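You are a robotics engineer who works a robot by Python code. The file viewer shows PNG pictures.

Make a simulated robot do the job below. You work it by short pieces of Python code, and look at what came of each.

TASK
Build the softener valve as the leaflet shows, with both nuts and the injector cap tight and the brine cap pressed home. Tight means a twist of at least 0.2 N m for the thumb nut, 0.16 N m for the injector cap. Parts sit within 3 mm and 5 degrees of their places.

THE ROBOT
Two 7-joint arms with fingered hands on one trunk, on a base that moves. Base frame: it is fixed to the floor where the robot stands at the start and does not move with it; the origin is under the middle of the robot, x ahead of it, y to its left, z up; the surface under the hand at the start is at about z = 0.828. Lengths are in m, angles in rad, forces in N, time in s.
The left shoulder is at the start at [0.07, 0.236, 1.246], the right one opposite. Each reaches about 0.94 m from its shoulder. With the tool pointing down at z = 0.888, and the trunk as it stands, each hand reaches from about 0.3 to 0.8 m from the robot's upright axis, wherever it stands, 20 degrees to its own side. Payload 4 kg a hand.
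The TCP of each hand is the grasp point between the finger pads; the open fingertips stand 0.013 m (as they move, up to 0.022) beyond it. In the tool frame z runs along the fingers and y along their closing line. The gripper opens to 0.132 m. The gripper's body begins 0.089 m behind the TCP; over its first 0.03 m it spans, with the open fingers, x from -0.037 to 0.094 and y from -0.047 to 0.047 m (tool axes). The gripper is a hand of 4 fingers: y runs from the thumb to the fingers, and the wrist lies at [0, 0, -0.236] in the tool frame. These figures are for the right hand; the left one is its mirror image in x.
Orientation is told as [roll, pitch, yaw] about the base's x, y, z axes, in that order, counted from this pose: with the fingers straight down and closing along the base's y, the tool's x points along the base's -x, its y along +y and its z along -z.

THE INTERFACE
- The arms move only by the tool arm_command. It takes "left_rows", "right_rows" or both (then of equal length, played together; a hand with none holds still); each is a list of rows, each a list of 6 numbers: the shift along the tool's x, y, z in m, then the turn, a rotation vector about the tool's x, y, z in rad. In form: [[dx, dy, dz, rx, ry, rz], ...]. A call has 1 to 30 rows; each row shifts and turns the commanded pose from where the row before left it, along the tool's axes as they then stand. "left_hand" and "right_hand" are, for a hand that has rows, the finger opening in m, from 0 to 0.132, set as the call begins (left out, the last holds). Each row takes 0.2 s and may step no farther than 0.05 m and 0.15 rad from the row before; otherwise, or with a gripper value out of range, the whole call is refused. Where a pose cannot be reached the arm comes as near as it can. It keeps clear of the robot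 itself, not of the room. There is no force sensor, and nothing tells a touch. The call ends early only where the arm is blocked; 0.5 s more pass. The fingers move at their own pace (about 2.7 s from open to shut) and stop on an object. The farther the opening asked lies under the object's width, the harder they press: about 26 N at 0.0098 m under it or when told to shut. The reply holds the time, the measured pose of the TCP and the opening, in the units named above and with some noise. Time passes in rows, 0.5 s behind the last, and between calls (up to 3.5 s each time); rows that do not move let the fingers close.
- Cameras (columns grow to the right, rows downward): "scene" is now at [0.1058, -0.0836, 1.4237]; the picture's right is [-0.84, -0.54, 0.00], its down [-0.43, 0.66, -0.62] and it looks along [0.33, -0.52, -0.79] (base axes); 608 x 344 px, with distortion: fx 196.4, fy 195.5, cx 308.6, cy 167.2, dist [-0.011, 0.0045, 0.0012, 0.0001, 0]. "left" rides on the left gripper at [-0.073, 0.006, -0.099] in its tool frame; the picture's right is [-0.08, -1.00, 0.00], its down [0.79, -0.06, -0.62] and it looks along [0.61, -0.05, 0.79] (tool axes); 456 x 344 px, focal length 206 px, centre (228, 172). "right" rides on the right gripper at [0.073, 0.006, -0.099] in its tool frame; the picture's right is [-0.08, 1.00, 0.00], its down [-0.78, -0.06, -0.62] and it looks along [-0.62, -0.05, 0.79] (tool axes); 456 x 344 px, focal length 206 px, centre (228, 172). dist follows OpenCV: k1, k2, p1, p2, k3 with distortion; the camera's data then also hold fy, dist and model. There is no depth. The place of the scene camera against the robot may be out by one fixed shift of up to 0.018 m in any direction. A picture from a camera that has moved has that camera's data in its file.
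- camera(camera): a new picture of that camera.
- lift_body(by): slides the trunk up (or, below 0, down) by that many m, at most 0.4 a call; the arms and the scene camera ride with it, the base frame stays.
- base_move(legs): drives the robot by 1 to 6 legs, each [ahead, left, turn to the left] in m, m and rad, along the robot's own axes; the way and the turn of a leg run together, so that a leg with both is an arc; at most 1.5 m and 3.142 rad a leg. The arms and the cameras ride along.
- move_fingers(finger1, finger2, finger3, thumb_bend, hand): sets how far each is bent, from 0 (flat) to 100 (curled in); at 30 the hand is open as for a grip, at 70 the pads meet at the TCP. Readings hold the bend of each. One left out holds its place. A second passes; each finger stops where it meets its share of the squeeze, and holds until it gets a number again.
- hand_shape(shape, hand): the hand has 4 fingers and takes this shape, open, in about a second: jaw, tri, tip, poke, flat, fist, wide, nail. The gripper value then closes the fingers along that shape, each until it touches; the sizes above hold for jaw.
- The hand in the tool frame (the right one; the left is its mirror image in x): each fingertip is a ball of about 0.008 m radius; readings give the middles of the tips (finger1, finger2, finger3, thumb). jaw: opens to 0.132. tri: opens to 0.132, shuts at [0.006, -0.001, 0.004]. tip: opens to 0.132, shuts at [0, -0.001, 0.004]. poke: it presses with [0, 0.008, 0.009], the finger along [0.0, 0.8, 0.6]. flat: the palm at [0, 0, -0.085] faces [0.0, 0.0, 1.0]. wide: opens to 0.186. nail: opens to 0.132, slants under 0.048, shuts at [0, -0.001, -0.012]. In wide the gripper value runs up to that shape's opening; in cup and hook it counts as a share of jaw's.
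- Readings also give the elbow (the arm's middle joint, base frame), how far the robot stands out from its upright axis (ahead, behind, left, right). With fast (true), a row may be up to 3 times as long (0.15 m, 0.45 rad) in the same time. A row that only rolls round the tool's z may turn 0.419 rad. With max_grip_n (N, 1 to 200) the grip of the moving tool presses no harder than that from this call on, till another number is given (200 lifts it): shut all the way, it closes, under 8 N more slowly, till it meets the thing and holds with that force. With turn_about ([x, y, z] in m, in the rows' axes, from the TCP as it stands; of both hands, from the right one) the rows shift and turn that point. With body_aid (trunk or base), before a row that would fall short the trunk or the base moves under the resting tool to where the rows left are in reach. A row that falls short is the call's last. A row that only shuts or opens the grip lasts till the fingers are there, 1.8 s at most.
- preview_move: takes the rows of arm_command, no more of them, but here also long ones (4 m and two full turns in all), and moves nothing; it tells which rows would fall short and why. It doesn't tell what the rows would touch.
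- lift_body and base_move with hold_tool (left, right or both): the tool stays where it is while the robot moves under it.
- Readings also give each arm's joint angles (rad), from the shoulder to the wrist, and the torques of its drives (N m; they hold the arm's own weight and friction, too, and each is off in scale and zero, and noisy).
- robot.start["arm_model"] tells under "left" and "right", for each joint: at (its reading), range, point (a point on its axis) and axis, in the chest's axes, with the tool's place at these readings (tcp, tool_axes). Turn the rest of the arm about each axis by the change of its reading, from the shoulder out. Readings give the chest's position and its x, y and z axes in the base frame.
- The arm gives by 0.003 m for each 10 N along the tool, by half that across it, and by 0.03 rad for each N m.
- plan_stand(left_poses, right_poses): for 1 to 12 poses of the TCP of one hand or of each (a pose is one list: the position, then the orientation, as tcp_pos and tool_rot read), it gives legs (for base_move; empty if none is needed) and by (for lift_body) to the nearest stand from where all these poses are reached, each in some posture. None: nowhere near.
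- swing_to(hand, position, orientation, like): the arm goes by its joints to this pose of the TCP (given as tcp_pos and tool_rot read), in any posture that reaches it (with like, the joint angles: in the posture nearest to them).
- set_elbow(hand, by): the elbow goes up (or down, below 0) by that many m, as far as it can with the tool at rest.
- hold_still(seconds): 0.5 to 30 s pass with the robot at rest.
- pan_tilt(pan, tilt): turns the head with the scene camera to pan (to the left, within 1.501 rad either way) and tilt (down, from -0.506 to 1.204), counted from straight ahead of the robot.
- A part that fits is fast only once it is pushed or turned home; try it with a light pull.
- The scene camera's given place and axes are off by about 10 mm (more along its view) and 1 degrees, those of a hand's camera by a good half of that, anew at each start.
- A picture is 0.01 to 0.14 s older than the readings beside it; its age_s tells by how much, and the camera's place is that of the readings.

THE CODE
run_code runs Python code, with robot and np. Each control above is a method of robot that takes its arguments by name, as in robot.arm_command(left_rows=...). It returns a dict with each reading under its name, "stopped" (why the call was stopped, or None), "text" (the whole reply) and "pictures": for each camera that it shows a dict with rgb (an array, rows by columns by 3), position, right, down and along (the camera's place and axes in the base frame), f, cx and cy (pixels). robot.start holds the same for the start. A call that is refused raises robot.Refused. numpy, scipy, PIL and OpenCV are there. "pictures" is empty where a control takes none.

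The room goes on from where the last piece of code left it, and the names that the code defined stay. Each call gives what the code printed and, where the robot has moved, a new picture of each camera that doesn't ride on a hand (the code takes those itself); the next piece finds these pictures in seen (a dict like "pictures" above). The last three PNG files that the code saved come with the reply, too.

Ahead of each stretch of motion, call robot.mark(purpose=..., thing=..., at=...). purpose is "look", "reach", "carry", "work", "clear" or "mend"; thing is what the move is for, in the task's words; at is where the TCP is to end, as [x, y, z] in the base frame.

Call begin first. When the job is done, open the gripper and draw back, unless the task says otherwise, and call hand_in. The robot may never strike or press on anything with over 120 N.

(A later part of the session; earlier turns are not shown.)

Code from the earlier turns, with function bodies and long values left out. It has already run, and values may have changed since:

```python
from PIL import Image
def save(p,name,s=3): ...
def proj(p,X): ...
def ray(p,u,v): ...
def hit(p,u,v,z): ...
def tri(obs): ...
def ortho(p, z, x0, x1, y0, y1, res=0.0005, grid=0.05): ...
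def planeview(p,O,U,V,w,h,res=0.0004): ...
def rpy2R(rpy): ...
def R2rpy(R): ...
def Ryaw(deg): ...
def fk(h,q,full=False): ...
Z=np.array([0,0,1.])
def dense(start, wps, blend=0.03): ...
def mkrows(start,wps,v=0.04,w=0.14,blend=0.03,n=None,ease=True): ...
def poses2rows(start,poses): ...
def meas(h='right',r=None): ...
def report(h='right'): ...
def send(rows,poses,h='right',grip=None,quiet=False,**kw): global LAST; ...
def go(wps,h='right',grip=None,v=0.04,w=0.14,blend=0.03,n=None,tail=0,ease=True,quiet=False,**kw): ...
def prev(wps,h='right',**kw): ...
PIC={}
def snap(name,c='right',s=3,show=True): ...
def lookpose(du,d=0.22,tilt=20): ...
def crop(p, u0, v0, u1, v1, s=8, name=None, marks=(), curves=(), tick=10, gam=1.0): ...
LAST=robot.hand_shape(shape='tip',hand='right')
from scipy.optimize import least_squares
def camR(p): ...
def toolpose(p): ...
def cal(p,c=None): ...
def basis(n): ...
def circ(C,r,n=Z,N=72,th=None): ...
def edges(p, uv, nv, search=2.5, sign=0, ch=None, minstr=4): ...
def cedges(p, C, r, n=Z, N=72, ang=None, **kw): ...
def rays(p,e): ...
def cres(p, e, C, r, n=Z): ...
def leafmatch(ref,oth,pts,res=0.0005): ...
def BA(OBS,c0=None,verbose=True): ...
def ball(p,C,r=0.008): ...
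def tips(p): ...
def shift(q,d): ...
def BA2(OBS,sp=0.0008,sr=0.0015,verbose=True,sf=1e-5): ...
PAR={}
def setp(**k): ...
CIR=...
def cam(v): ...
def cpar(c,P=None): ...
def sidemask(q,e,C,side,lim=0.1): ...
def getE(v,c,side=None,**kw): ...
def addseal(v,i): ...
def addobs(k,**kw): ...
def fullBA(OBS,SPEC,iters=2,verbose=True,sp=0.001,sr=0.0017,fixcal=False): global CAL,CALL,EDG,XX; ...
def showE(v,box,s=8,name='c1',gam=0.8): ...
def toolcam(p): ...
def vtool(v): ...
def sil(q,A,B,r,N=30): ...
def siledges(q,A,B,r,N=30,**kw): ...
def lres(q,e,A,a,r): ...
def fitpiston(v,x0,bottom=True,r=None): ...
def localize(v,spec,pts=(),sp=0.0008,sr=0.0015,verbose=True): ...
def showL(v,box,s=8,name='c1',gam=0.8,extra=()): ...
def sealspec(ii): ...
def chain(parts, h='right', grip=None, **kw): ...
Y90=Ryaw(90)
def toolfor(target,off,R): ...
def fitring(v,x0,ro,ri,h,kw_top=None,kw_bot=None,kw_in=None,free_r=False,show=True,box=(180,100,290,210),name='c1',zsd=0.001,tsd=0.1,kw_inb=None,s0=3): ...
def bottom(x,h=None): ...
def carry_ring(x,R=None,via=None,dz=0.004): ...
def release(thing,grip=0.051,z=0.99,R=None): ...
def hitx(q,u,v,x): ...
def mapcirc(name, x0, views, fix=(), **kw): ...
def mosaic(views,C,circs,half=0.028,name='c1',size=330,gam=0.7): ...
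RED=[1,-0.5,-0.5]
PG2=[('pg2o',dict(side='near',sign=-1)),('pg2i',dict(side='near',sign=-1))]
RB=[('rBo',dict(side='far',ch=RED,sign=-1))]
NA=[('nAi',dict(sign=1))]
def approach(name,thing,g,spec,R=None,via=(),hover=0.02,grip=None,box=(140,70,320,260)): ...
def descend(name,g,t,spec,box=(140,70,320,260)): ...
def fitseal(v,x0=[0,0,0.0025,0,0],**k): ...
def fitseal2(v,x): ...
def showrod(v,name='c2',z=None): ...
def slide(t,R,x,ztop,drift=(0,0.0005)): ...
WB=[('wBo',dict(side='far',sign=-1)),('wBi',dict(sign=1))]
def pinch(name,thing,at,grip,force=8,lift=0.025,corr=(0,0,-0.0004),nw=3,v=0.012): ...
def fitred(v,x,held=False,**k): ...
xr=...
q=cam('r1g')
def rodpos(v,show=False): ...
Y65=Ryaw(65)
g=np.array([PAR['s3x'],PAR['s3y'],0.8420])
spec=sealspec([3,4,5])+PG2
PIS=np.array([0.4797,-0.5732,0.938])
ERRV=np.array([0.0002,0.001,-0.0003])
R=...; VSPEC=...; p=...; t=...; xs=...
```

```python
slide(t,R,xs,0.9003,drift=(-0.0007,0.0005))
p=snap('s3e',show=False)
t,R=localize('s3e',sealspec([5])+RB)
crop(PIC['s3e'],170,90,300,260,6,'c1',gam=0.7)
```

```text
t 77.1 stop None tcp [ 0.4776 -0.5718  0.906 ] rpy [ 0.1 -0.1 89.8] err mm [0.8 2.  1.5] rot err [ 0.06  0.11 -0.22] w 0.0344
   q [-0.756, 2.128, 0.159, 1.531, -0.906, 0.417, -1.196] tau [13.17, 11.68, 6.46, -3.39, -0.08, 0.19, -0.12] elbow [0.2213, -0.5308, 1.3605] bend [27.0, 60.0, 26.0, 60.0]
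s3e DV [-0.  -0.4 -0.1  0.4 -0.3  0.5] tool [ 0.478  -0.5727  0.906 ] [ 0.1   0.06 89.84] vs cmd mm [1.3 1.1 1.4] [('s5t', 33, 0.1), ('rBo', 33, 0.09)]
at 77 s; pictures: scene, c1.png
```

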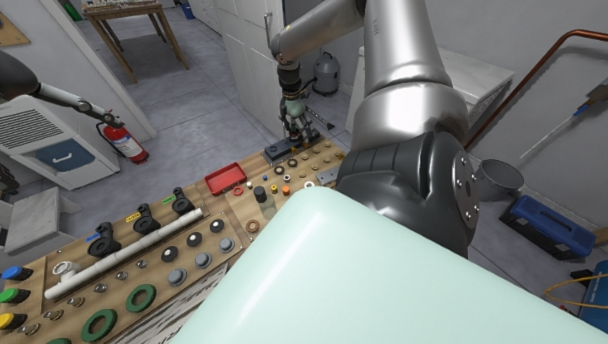

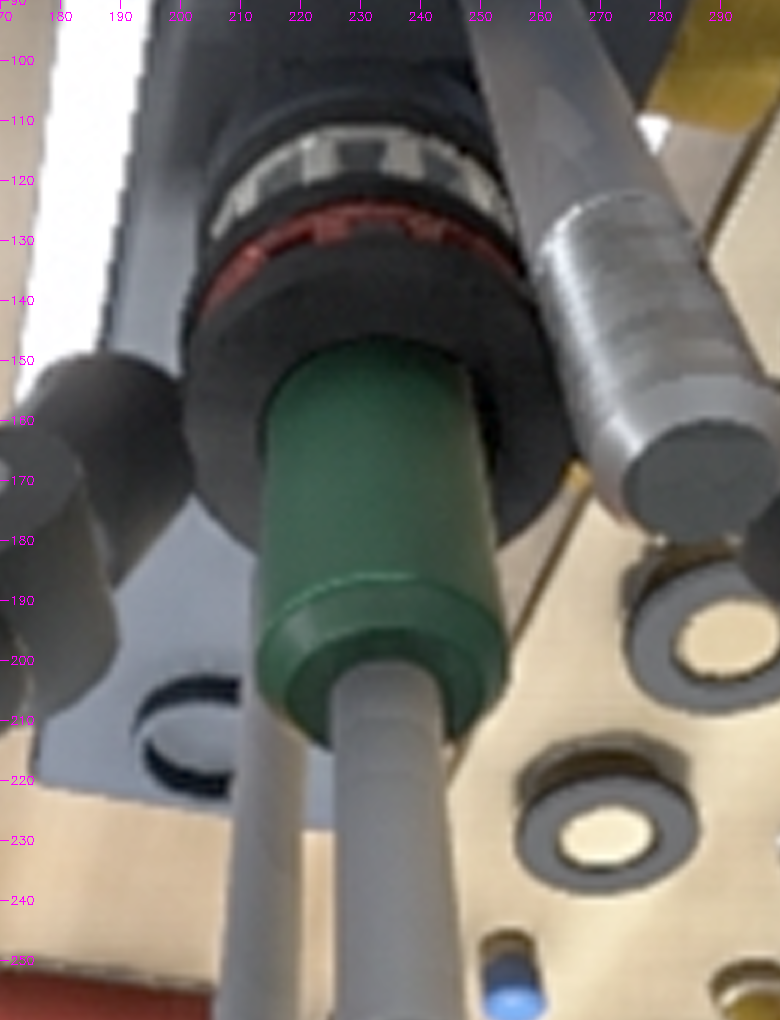

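```python
release('seal 3',grip=0.049)
p=snap('s3g',show=False)
t,R=localize('s3g',VSPEC+NA);q=cam('s3g')
crop(p,190,55,280,160,6,'c2',gam=0.7,curves=[proj(q,circ(np.r_[PIS[:2],0.904],0.0195)),proj(q,circ(np.r_[PIS[:2],0.965],0.003))])
YEL=[0.5,0.5,-1]
mapcirc('nBo',[0.3117,-0.3559,0.840,0.0135],['p7','r1a','r1b','w1a','w1b','s2a','leafA','r0'],side='far')
mapcirc('nBi',[*CIR['nBo'][:3],0.0045],['p7','r1a','r1b','w1a','w1b','s2a','r0'],sign=1)
x=tri([(cam('r0'),275.8,76),(cam('r1a'),191.8,212),(cam('r1b'),190,233)])[0];print(x)
mapcirc('sco',[*x,0.011],['r0','p7','r1a','r1b','s1d','s1e','s2d','w1a','s3a'],side='far',sign=-1)
mapcirc('sci',[*CIR['sco'][:3],0.007],['r0','p7','r1a','r1b','s1d','s1e','s2d','w1a','s3a'],sign=1)
mapcirc('orT',[0.3578,-0.3576,0.8556,0.011],['r0','p7','r1a','r1b','s1d','s2d','w1a'],side='far',ch=RED,sign=-1)
x=tri([(cam('r0'),304.9,78.8),(cam('r1a'),187.5,255.8)])[0];print(x)
mapcirc('tho',[*x,0.0085],['r0','p7','r1a','r1b','s1d','s1e','s2d','w1a'],side='far',ch=YEL,sign=-1)
mapcirc('thi',[*CIR['tho'][:3],0.0035],['r0','p7','r1a','r1b','s1d','s1e','s2d','w1a'],sign=1,search=1.3)
mapcirc('bkT',[0.415,-0.2924,0.8783,0.017],['r0','p7','p4','s1d','s1e','s2d','s1g','s2g'],side='far',sign=1)
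ims=[mosaic(['r0','r1a','r1b','p7'],CIR[k[0]][:3],k,name=None,half=0.025) for k in(['nBo','nBi'],['sco','sci'],['orT'],['tho','thi'])]
Image.fromarray(np.vstack(ims)).save('c1.png')
```

```text
t 79.6 stop None tcp [ 0.4781 -0.5758  0.9912] rpy [ 0.1 -0.1 89.8] err mm [ 1.3 -2.   1.2] rot err [ 0.06  0.11 -0.22] w 0.049
   q [-0.546, 2.164, 0.122, 1.541, -1.075, 0.51, -1.258] tau [12.43, 13.92, 7.29, -4.5, -0.16, 0.09, -0.16] elbow [0.2005, -0.5245, 1.3982] bend [1.0, 55.0, 5.0, 55.0]
s3g DV [ 0.   0.7 -0.2  0.6 -0.1  1.1] tool [ 0.4783 -0.573   0.9892] [ 0.13 -0.   89.93] vs cmd mm [ 1.5  0.8 -0.8] [('s5t', 33, 0.1), ('pg2o', 34, 0.1), ('pg2i', 34, 0.1), ('rBo', 34, 0.1), ('nAi', 72, 0.3)]
nBo [ 0.3118 -0.3568  0.841   0.0134] [('p7', 30, 0.11), ('r1a', 34, 0.19), ('r1b', 34, 0.24), ('w1a', 33, 0.42), ('w1b', 33, 0.14), ('s2a', 29, 0.17), ('leafA', 26, 0.25), ('r0', 33, 0.11)]
nBi [ 0.3119 -0.3566  0.8407  0.0041] [('p7', 72, 0.1), ('r1a', 72, 0.2), ('r1b', 72, 0.3), ('w1a', 72, 0.29), ('w1b', 72, 0.3), ('s2a', 72, 0.2), ('r0', 72, 0.1)]
[ 0.3859 -0.3998  0.8528]
sco [ 0.386  -0.3994  0.8533  0.0111] [('r0', 33, 0.1), ('p7', 34, 0.4), ('r1a', 34, 0.2), ('r1b', 34, 0.1), ('s1d', 33, 0.11), ('s1e', 33, 0.3), ('s2d', 33, 0.19), ('w1a', 34, 0.1), ('s3a', 34, 0.2)]
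sci [ 0.386  -0.3993  0.8528  0.0069] [('r0', 72, 0.1), ('p7', 72, 0.2), ('r1a', 72, 0.2), ('r1b', 72, 0.3), ('s1d', 72, 0.2), ('s1e', 72, 0.2), ('s2d', 72, 0.2), ('w1a', 72, 0.3), ('s3a', 72, 0.2)]
orT [ 0.358  -0.3567  0.8565  0.0121] [('r0', 34, 0.5), ('p7', 33, 0.2), ('r1a', 33, 0.2), ('r1b', 34, 0.39), ('s1d', 34, 0.2), ('s2d', 34, 0.1), ('w1a', 34, 0.11)]
[ 0.3956 -0.3401  0.8541]
tho [ 0.3963 -0.342   0.8567  0.0091] [('r0', 24, 1.1), ('p7', 34, 0.82), ('r1a', 34, 0.16), ('r1b', 34, 0.27), ('s1d', 34, 0.3), ('s1e', 35, 0.14), ('s2d', 34, 0.37), ('w1a', 33, 0.23)]
thi [ 0.3959 -0.3398  0.8546  0.0033] [('r0', 55, 0.14), ('p7', 72, 0.1), ('r1a', 72, 0.14), ('r1b', 72, 0.18), ('s1d', 72, 0.11), ('s1e', 72, 0.11), ('s2d', 72, 0.15), ('w1a', 72, 0.2)]
bkT [ 0.4146 -0.2933  0.8805  0.0174] [('r0', 33, 0.11), ('p7', 30, 0.28), ('p4', 30, 0.16), ('s1d', 32, 0.19), ('s1e', 30, 0.23), ('s2d', 32, 0.24), ('s1g', 31, 0.2), ('s2g', 30, 0.16)]
at 80 s; pictures: scene, c2.png, c1.png
```

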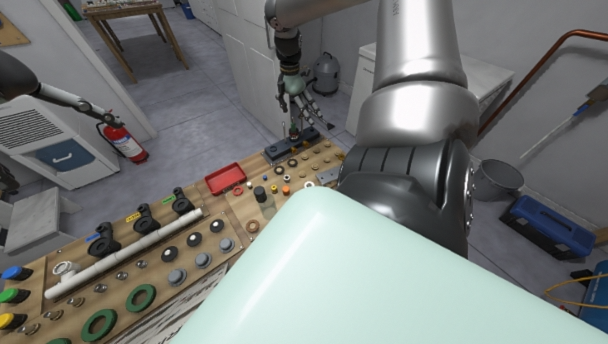

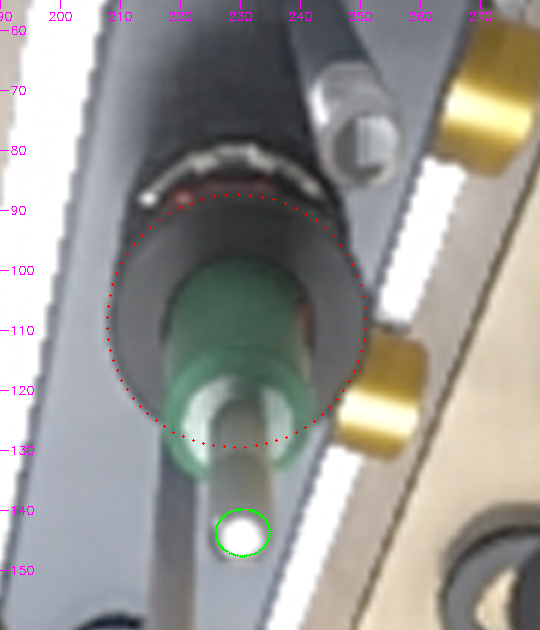

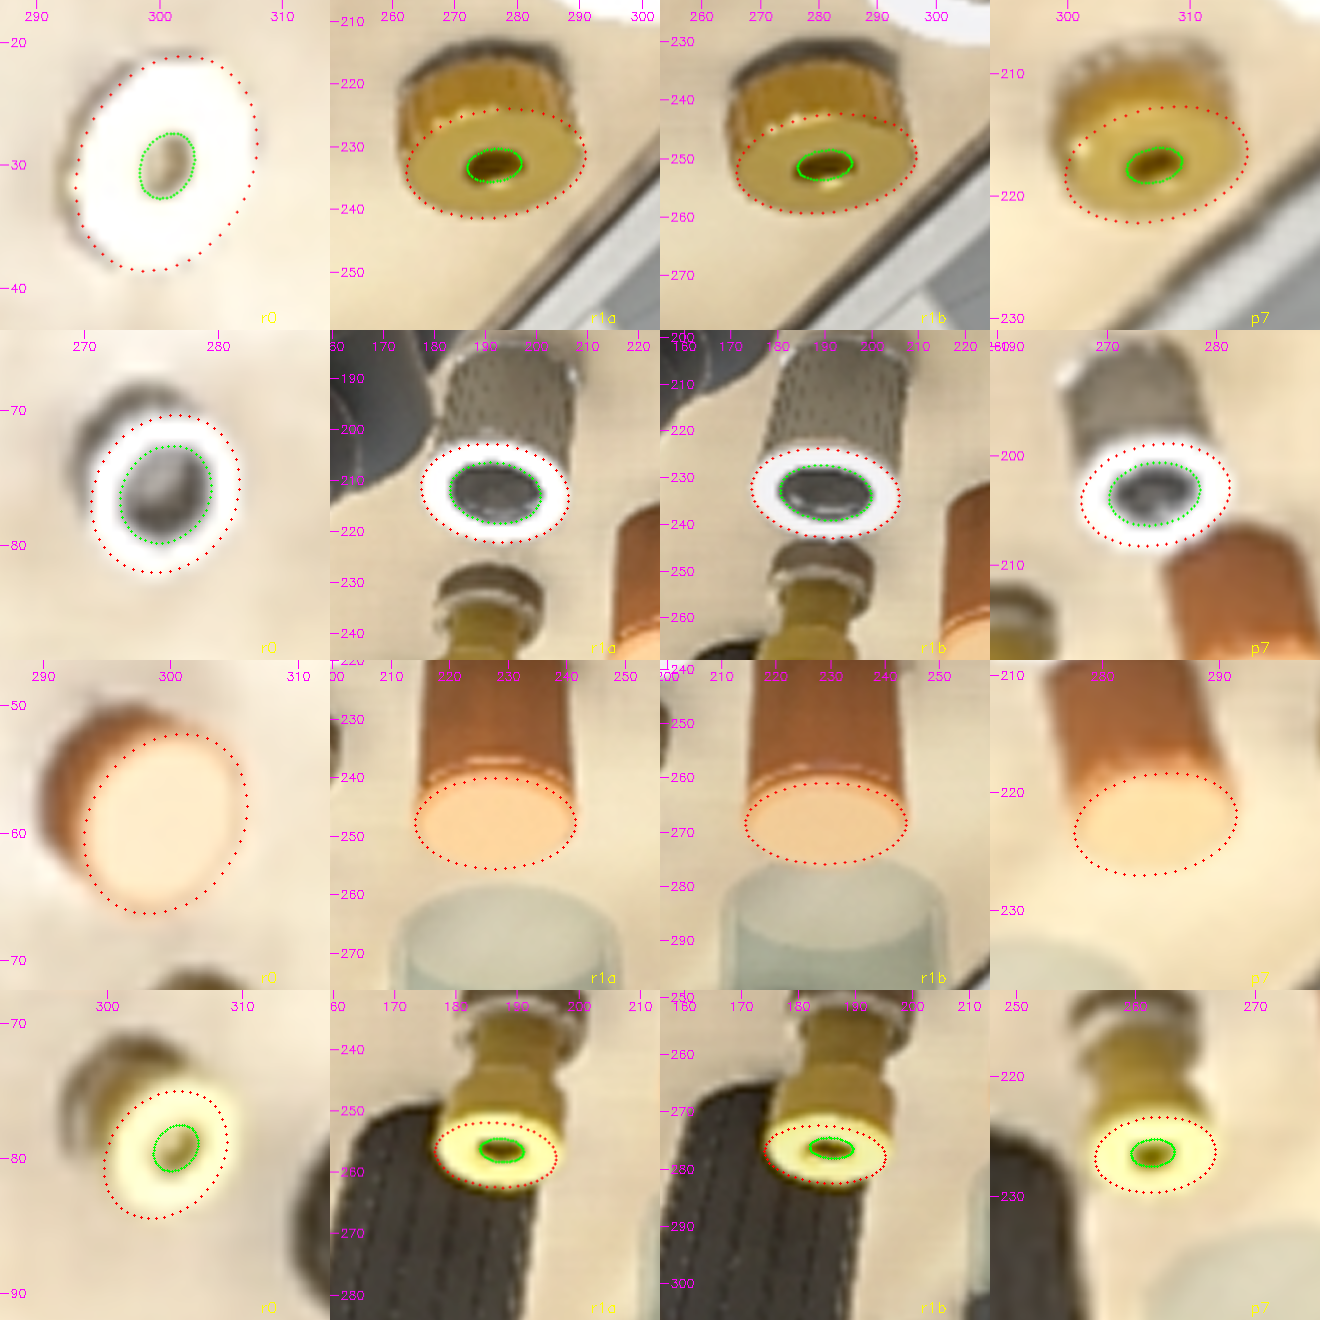

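```python
NB=[('nBo',dict(side='far')),('nBi',dict(sign=1))]
PLH=[('plH0',dict(sign=1)),('plH2',dict(sign=1))]
SC=[('sco',dict(side='far',sign=-1)),('sci',dict(sign=1))]
Y158=Ryaw(158)
g=np.r_[CIR['wBo'][:2],0.8497];spec=WB+NB+SC
t=approach('w2','white spacer 2',g,spec,R=Y158,via=[(np.array([0.39,-0.50,0.985]),Ryaw(122))],grip=0.046)
save(PIC['w2a'],'c2.png')
```

```text
t 82.3 stop None tcp [ 0.2993 -0.4167  0.8687] rpy [ -0.2   0.1 158. ] err mm [-0.3  0.3 -0.5] rot err [ 0.14 -0.12 -0.04] w 0.0466
   q [-0.192, 1.895, -0.302, 2.361, -0.99, -0.108, -2.014] tau [6.8, 12.89, 6.41, 0.17, -0.02, -0.04, -0.15] elbow [0.1203, -0.5695, 1.34] bend [1.0, 56.0, 1.0, 56.0]
w2a DV [ 1.1 -0.4  0.1 -3.2  0.6  2.1] tool [ 0.3013 -0.416   0.8688] [  0.17  -0.09 157.99] vs cmd mm [ 1.8  1.  -0.4] [('wBo', 33, 0.28), ('wBi', 59, 0.54), ('nBo', 18, 0.43), ('nBi', 53, 0.66), ('sco', 23, 0.24), ('sci', 50, 0.86)]
hover off [ 0.6 -0.  19.1]
at 82 s; pictures: scene, c1.png, c2.png
```

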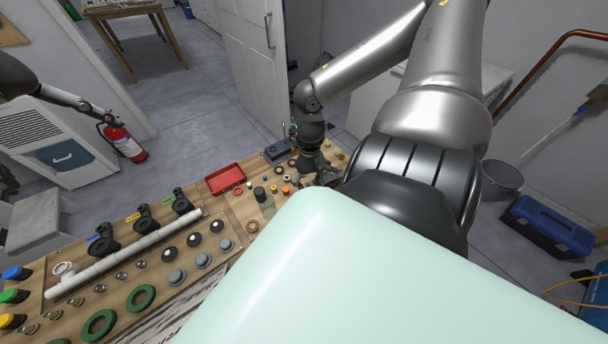

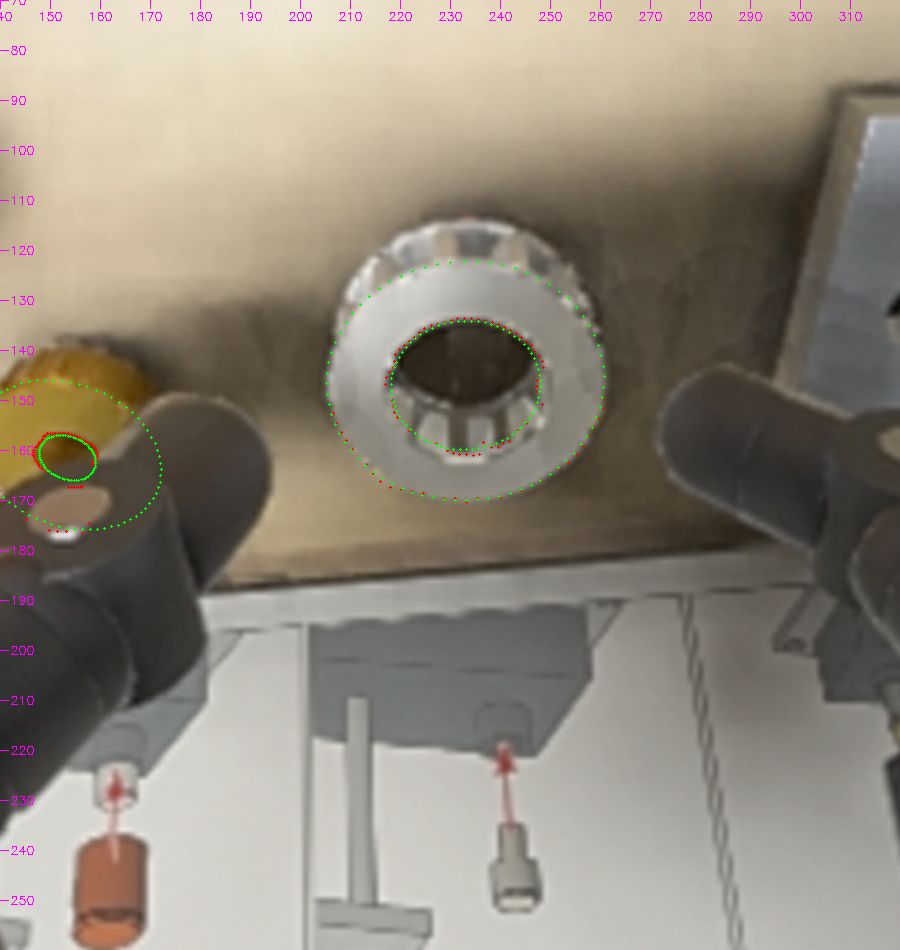

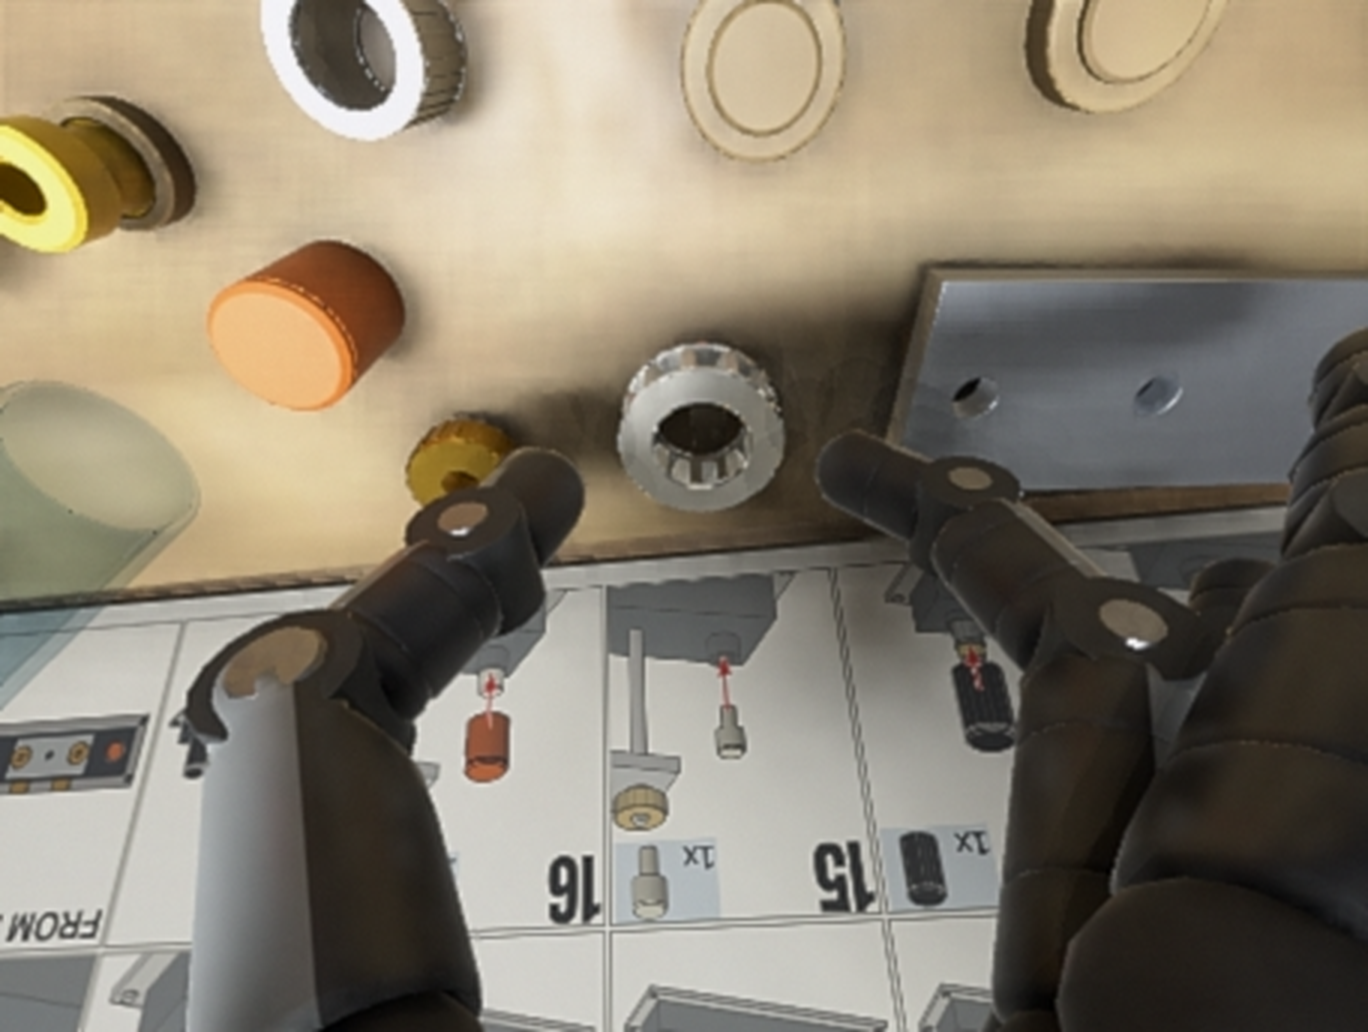

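```python
spec=[('wBo',dict(side='far',sign=-1)),('sco',dict(side='far',sign=-1)),('orT',dict(side='far',ch=RED,sign=-1))]+PLH
t,R=localize('w2a',spec)
t=descend('w2',g-[0,0,0.0005],t,spec)
```

```text
w2a DV [ 1.  -1.2 -1.   7.2  0.3  0.5] tool [ 0.3013 -0.4157  0.8681] [ -0.39  -0.3  157.9 ] vs cmd mm [ 1.7  1.3 -1.1] [('wBo', 33, 0.5), ('sco', 23, 0.19), ('orT', 33, 0.11), ('plH0', 60, 0.39), ('plH2', 61, 0.32)]
t 83.3 stop None tcp [ 0.3004 -0.4169  0.8513] rpy [ -0.2   0.1 157.8] err mm [1.4 0.4 1. ] rot err [ 0.14 -0.12 -0.15] w 0.0466
   q [-0.257, 1.843, -0.265, 2.332, -0.998, -0.152, -2.039] tau [7.15, 13.39, 6.08, 0.42, 0.06, -0.05, -0.1] elbow [0.1224, -0.5692, 1.3218] bend [1.0, 56.0, 1.0, 56.0]
w2b DV [ 0.   0.1  0.1  8.6  1.2 -4.5] tool [ 0.301  -0.4155  0.8511] [ -0.42  -0.25 157.67] vs cmd mm [2.  1.8 0.7] [('wBo', 31, 0.52), ('sco', 22, 0.11), ('orT', 33, 0.11), ('plH0', 68, 0.39), ('plH2', 58, 0.38)]
grasp off [0.2 0.5 1.9]
at 83 s; pictures: scene, c2.png
```

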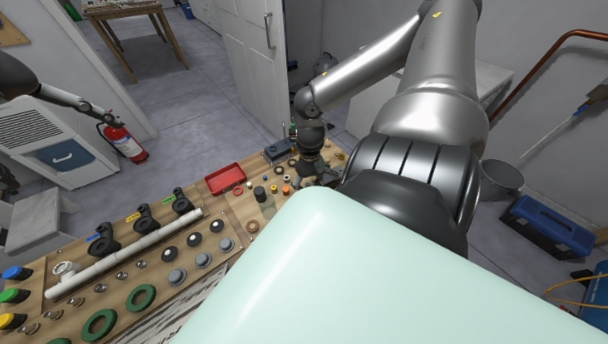

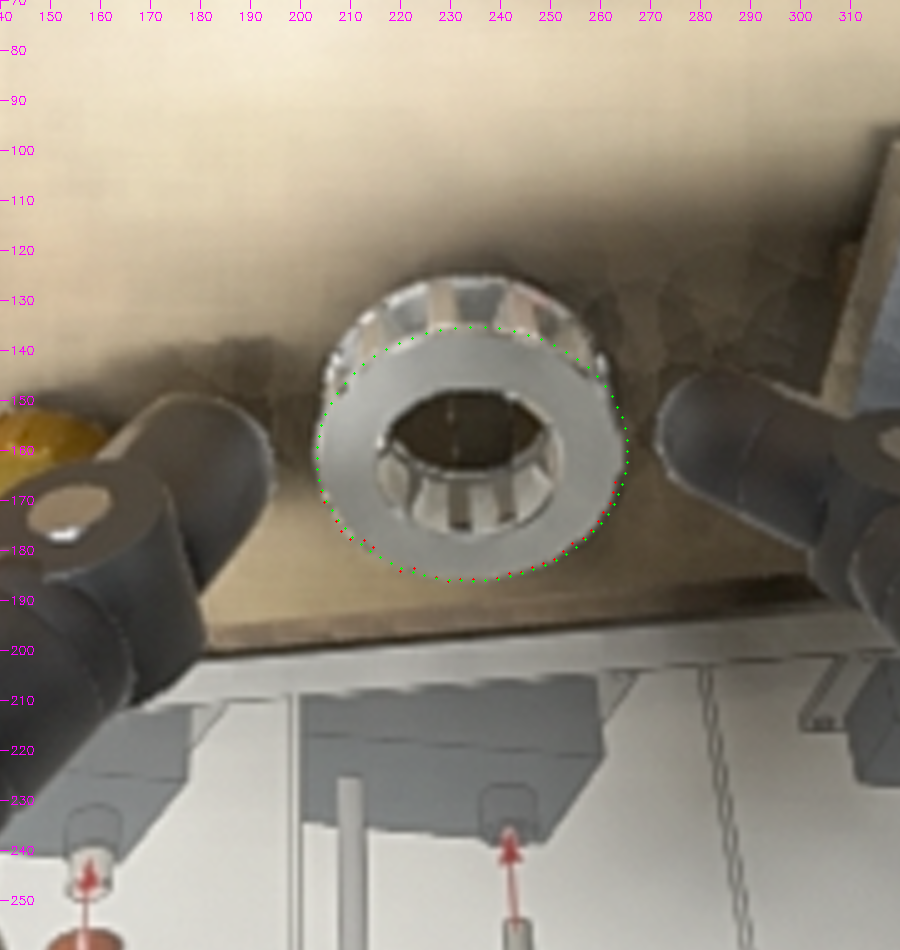

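```python
pinch('w2','white spacer 2',[0.479,-0.5733,0.919],0.026,force=7,corr=Y158@np.array([0,0.0007,0.0012]),nw=4,lift=0.03)
xw=fitring('w2c',[0.0,-0.0004,0.0005,0,0],0.0181,0.0108,0.014,dict(ang=(0,180)),dict(ang=(230,310)),dict(ang=(200,330)),kw_inb=dict(),name='c1',s0=3)
```

```text
t 85.4 stop None tcp [ 0.2993 -0.417   0.8805] rpy [ -0.2   0.1 157.8] err mm [0.5 1.  1.4] rot err [ 0.14 -0.12 -0.15] w 0.0333
   q [-0.14, 1.929, -0.332, 2.381, -0.984, -0.077, -2.002] tau [6.16, 13.18, 6.57, 0.3, -0.21, -0.12, -0.09] elbow [0.1125, -0.565, 1.3517] bend [17.0, 62.0, 24.0, 60.0]
[[0.0233, 0.085, 0.0004], [-0.0009, 0.0214, 0.0039], [-0.0228, 0.0796, 0.0035], [0.0002, -0.0257, 0.0034]]
w2c held top [-0.65 -1.15  1.22] tilt deg [-0.6  0.7] ro,ri,h [18.1 10.9 13.5] n [34, 17, 27, 26] med 0.29
at 85 s; pictures: scene, c1.png
```

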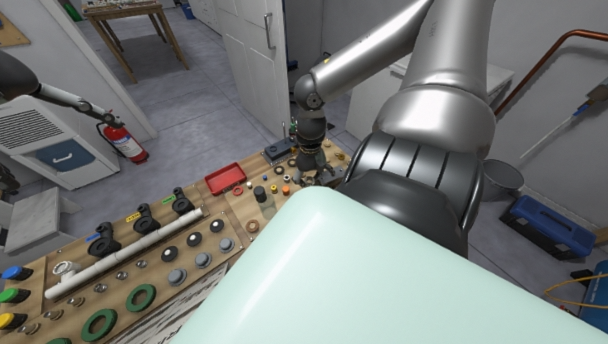

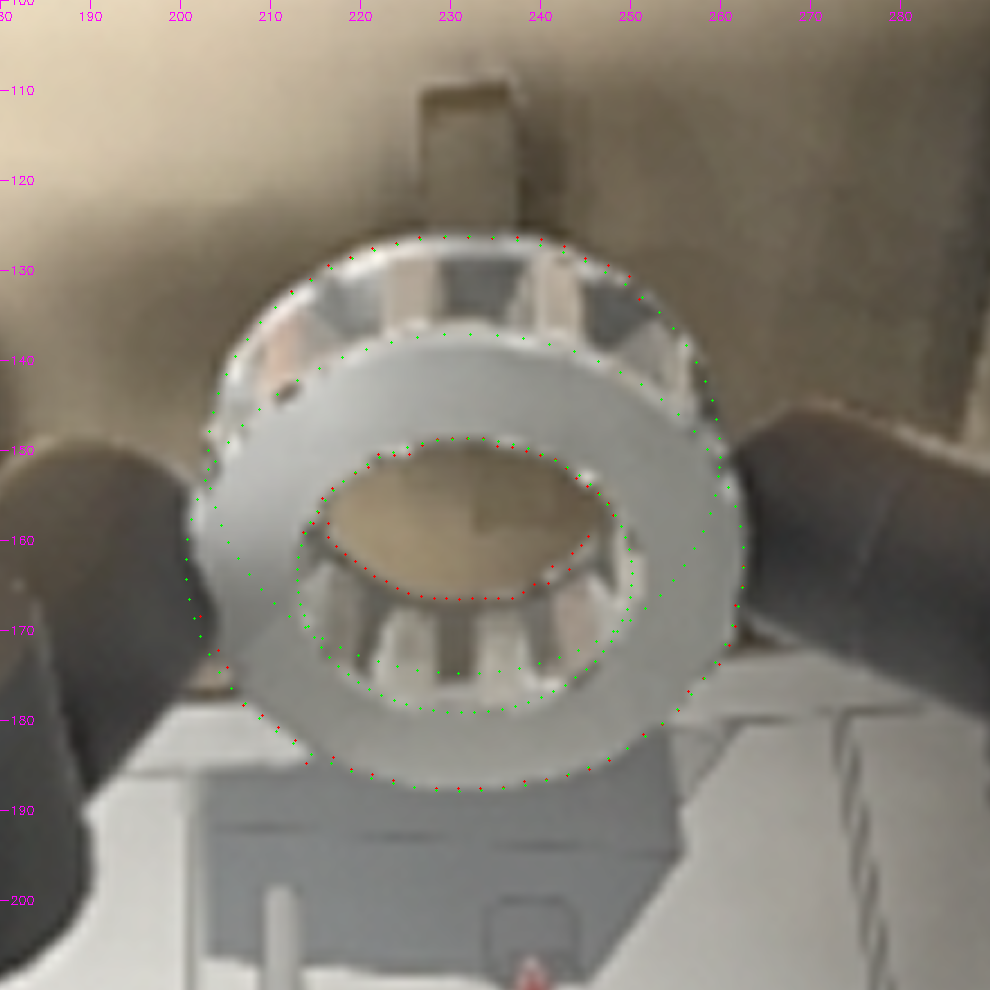

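```python
PIS=np.array([0.4795,-0.5731,0.938])
ERRV=np.array([0.001,0.001,0.0])
def carry2(x,via,R=None,dz=0.004):
    R=Y90 if R is None else R
    b=bottom(x);tg=toolfor(PIS+[0,0,dz],b,R)-ERRV;zc=0.9655+0.015+b[2]
    go([(np.r_[v[:2],zc-0.006+(v[2] if len(v)>2 else 0)],Rv) for v,Rv in via]+[(np.r_[tg[:2],zc+0.002],R),(tg,R)],blend=0.018,v=0.035)
carry2(xw,[([0.39,-0.51],Ryaw(112))])
p=snap('w2d',show=False)
t,R=localize('w2d',VSPEC+SC[:1])
xw=fitring('w2d',xw,0.0181,0.0108,0.0138,dict(ang=[(0,65),(115,180)]),dict(ang=(230,310)),dict(ang=(190,350)),box=(190,90,280,210),s0=2)
print('ring bottom',(t+R@bottom(xw)-PIS)*1e3)
showrod('w2d',z=(0.904,0.0195))
```

```text
t 88.1 stop None tcp [ 0.4791 -0.5733  0.9568] rpy [-0.2  0.  89.9] err mm [1.6 1.6 0.1] rot err [-0.   -0.23 -0.1 ] w 0.0336
   q [-0.623, 2.135, 0.147, 1.543, -1.018, 0.459, -1.239] tau [13.72, 12.59, 6.72, -4.17, 0.02, -0.08, -0.17] elbow [0.2048, -0.5267, 1.3799] bend [16.0, 62.0, 24.0, 60.0]
w2d DV [ 0.4  0.1 -0.7  0.4 -2.5  0. ] tool [ 0.4796 -0.5722  0.9559] [-0.3   0.   89.97] vs cmd mm [ 2.1  2.7 -0.8] [('s5t', 33, 0.1), ('pg2o', 34, 0.09), ('pg2i', 34, 0.1), ('rBo', 34, 0.1), ('sco', 33, 0.1)]
w2d held top [-0.4  -0.82  1.29] tilt deg [-0.6 -0.9] ro,ri,h [18.1  10.77 13.81] n [21, 15, 31, 0] med 0.18
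ring bottom [1.1953 1.429  2.7873]
at 88 s; pictures: scene, c1.png, c2.png
```

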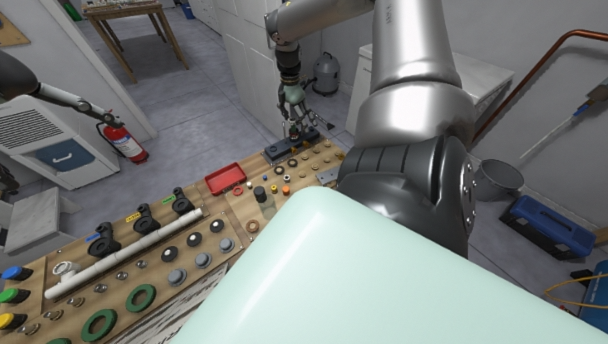

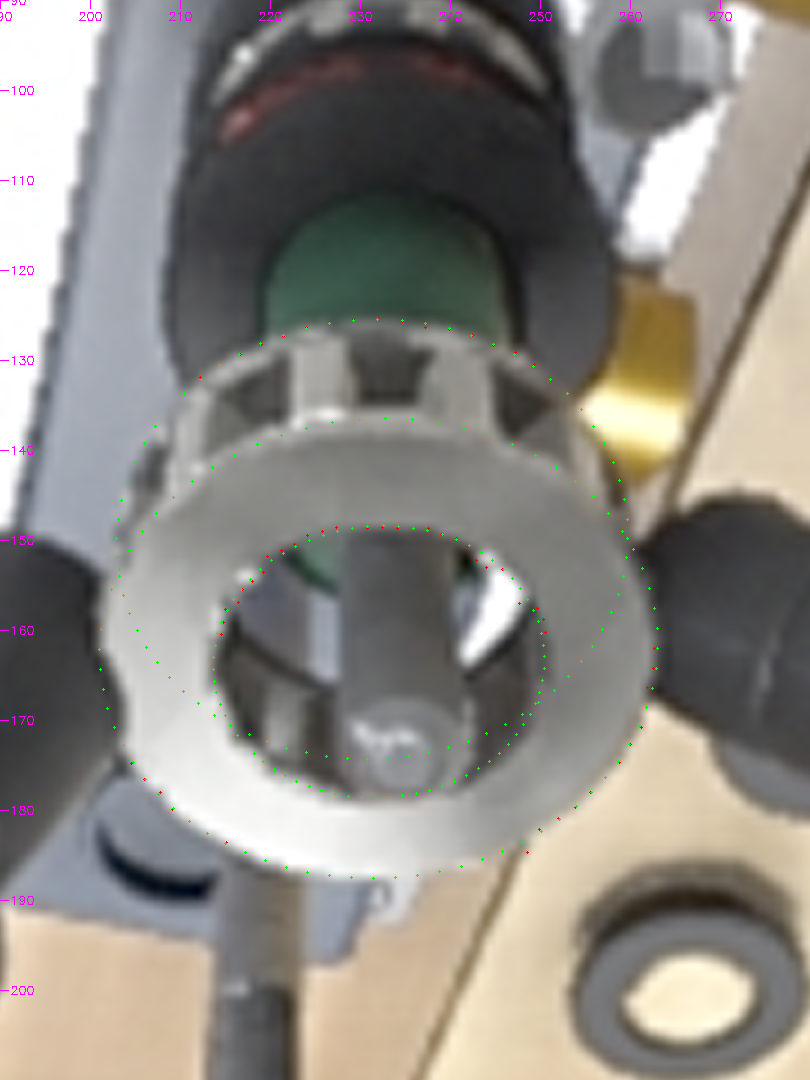

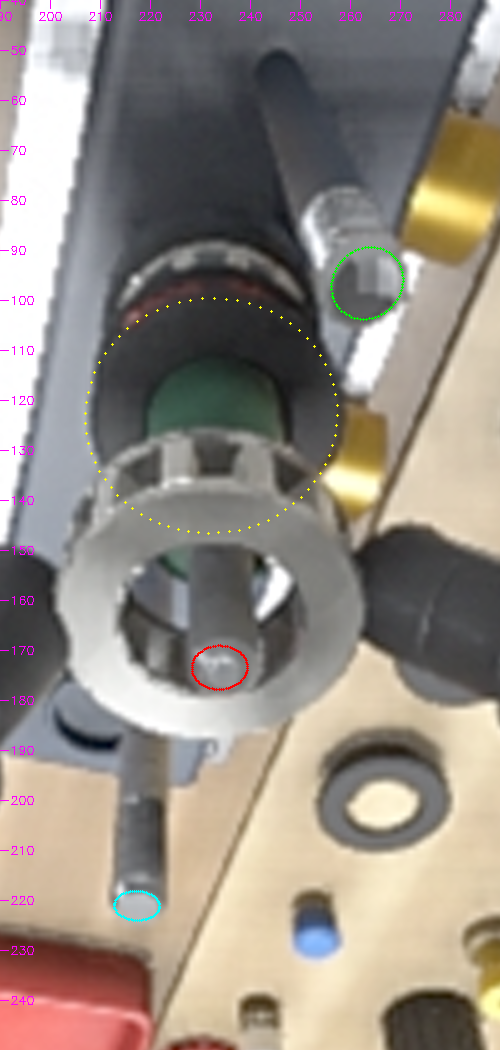

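```python
slide(t,R,xw,0.9045,drift=(-0.0003,-0.0002))
p=snap('w2e',show=False)
xw2=fitring('w2e',xw,0.0181,0.0108,0.0138,dict(ang=[(0,55),(125,180)]),dict(ang=(230,310)),dict(ang=(190,350)),show=False,s0=2)
if abs(xw2[2]-xw[2])<0.003:
    release('white spacer 2',grip=0.049)
    p=snap('w2g',show=False)
    t,R=localize('w2g',VSPEC+NA+SC[:1]);q=cam('w2g')
    Image.fromarray(np.hstack([crop(PIC['w2e'],190,90,280,195,6,gam=0.7),crop(p,190,55,280,160,6,gam=0.7,curves=[proj(q,circ(np.r_[PIS[:2],0.918],0.0181)),proj(q,circ(np.r_[PIS[:2],0.965],0.003))])])).save('c1.png')
else: save(p,'c1.png')
```

```text
t 89.4 stop None tcp [ 0.4777 -0.578   0.921 ] rpy [-0.2  0.  89.9] err mm [ 1.1 -1.9  0.6] rot err [-0.   -0.17 -0.1 ] w 0.0336
   q [-0.71, 2.117, 0.157, 1.532, -0.949, 0.422, -1.223] tau [14.15, 11.72, 6.69, -3.87, -0.03, -0.13, -0.14] elbow [0.2161, -0.5281, 1.3648] bend [16.0, 62.0, 24.0, 60.0]
w2e held top [-0.24 -0.92  1.12] tilt deg [-0.6 -1. ] ro,ri,h [18.06 10.86 13.81] n [16, 17, 31, 0] med 0.21
t 91.9 stop None tcp [ 0.4771 -0.576   0.9901] rpy [-0.2  0.  89.9] err mm [0.5 0.1 0.1] rot err [-0.   -0.23 -0.1 ] w 0.0488
   q [-0.541, 2.162, 0.113, 1.541, -1.065, 0.508, -1.262] tau [13.42, 14.2, 7.13, -4.36, -0.19, 0.06, -0.06] elbow [0.1997, -0.5197, 1.3971] bend [1.0, 55.0, 2.0, 55.0]
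w2g DV [ 0.3  0.2 -0.6 -0.2 -1.   0.7] tool [ 0.478  -0.5759  0.9886] [-0.19 -0.03 89.96] vs cmd mm [ 1.4  0.2 -1.4] [('s5t', 33, 0.11), ('pg2o', 34, 0.1), ('pg2i', 34, 0.11), ('rBo', 34, 0.09), ('nAi', 72, 0.35), ('sco', 33, 0.29)]
at 92 s; pictures: scene, c1.png
```

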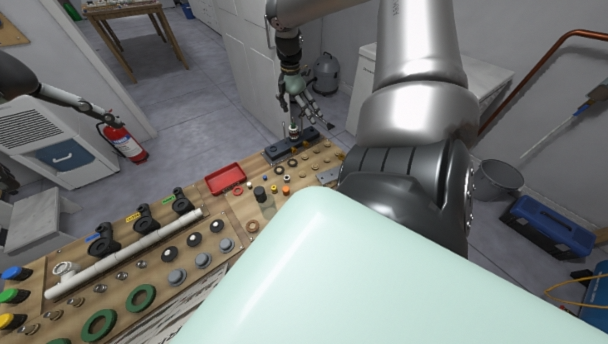

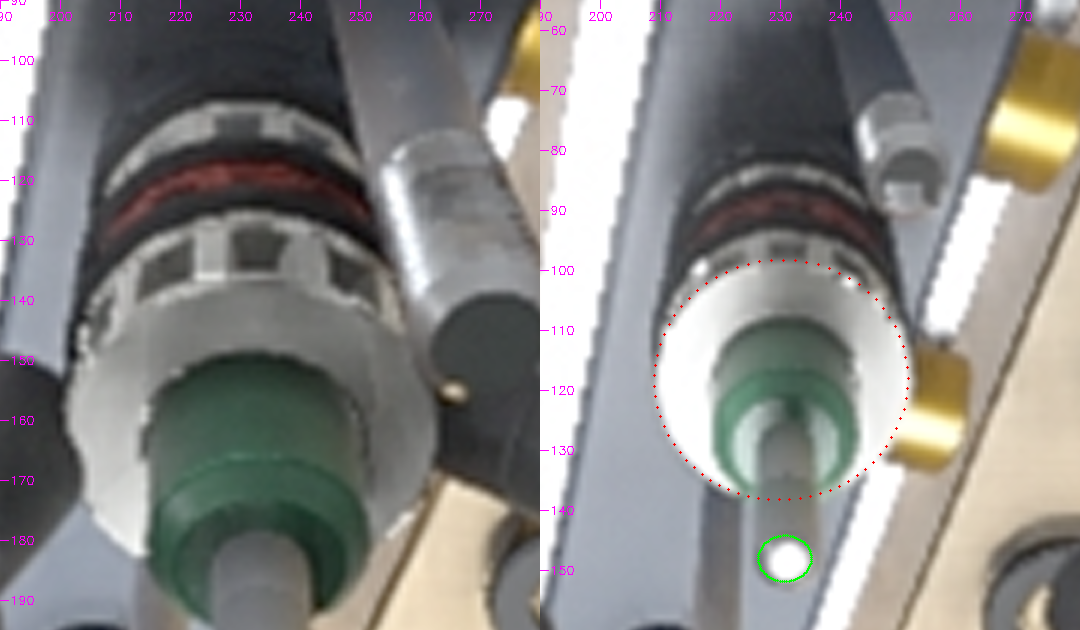

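```python
g=np.array([PAR['s4x'],PAR['s4y'],0.8420]);spec=sealspec([4,5])+SC[:1]+RB+[('orT',dict(side='far',ch=RED,sign=-1))]
t=approach('s4','seal 4',g,spec,via=[(np.array([0.425,-0.53,0.985]),Y90)])
t=descend('s4',g-[0,0,0.0008],t,spec)
save(PIC['s4a'],'c3.png')
```

```text
t 93.8 stop None tcp [ 0.417  -0.4749  0.8614] rpy [-0.2  0.1 89.9] err mm [ 0.4  2.  -0.1] rot err [-0.11 -0.23 -0.1 ] w 0.0488
   q [-0.7, 2.023, 0.159, 1.929, -0.906, 0.124, -0.969] tau [11.9, 10.63, 6.59, -1.52, -0.15, -0.03, -0.13] elbow [0.1948, -0.5475, 1.347] bend [1.0, 55.0, 1.0, 55.0]
s4a DV [ 0.2 -0.5 -0.6  1.1  0.1 -1.1] tool [ 0.4172 -0.4753  0.8611] [-0.16  0.1  89.84] vs cmd mm [ 0.6  1.6 -0.4] [('s4t', 34, 0.1), ('s5t', 33, 0.1), ('sco', 34, 0.19), ('rBo', 29, 0.1), ('orT', 34, 0.2)]
hover off [-0.6  0.6 19.1]
t 94.6 stop None tcp [ 0.418  -0.4762  0.8443] rpy [-0.2  0.  89.9] err mm [0.7 1.3 2.7] rot err [-0.   -0.17 -0.1 ] w 0.0488
   q [-0.778, 2.033, 0.178, 1.901, -0.855, 0.108, -0.972] tau [12.31, 9.85, 6.63, -1.23, -0.04, -0.11, -0.12] elbow [0.2028, -0.5416, 1.3388] bend [1.0, 55.0, 1.0, 55.0]
s4b DV [ 0.5  1.3  0.3  0.5 -1.4 -1.7] tool [ 0.4189 -0.4756  0.8422] [-0.28  0.01 89.91] vs cmd mm [1.6 2.  0.7] [('s4t', 34, 0.09), ('s5t', 33, 0.1), ('sco', 34, 0.2), ('rBo', 23, 0.1), ('orT', 34, 0.3)]
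grasp off [1.  0.3 1. ]
at 95 s; pictures: scene, c1.png, c2.png, c3.png
```

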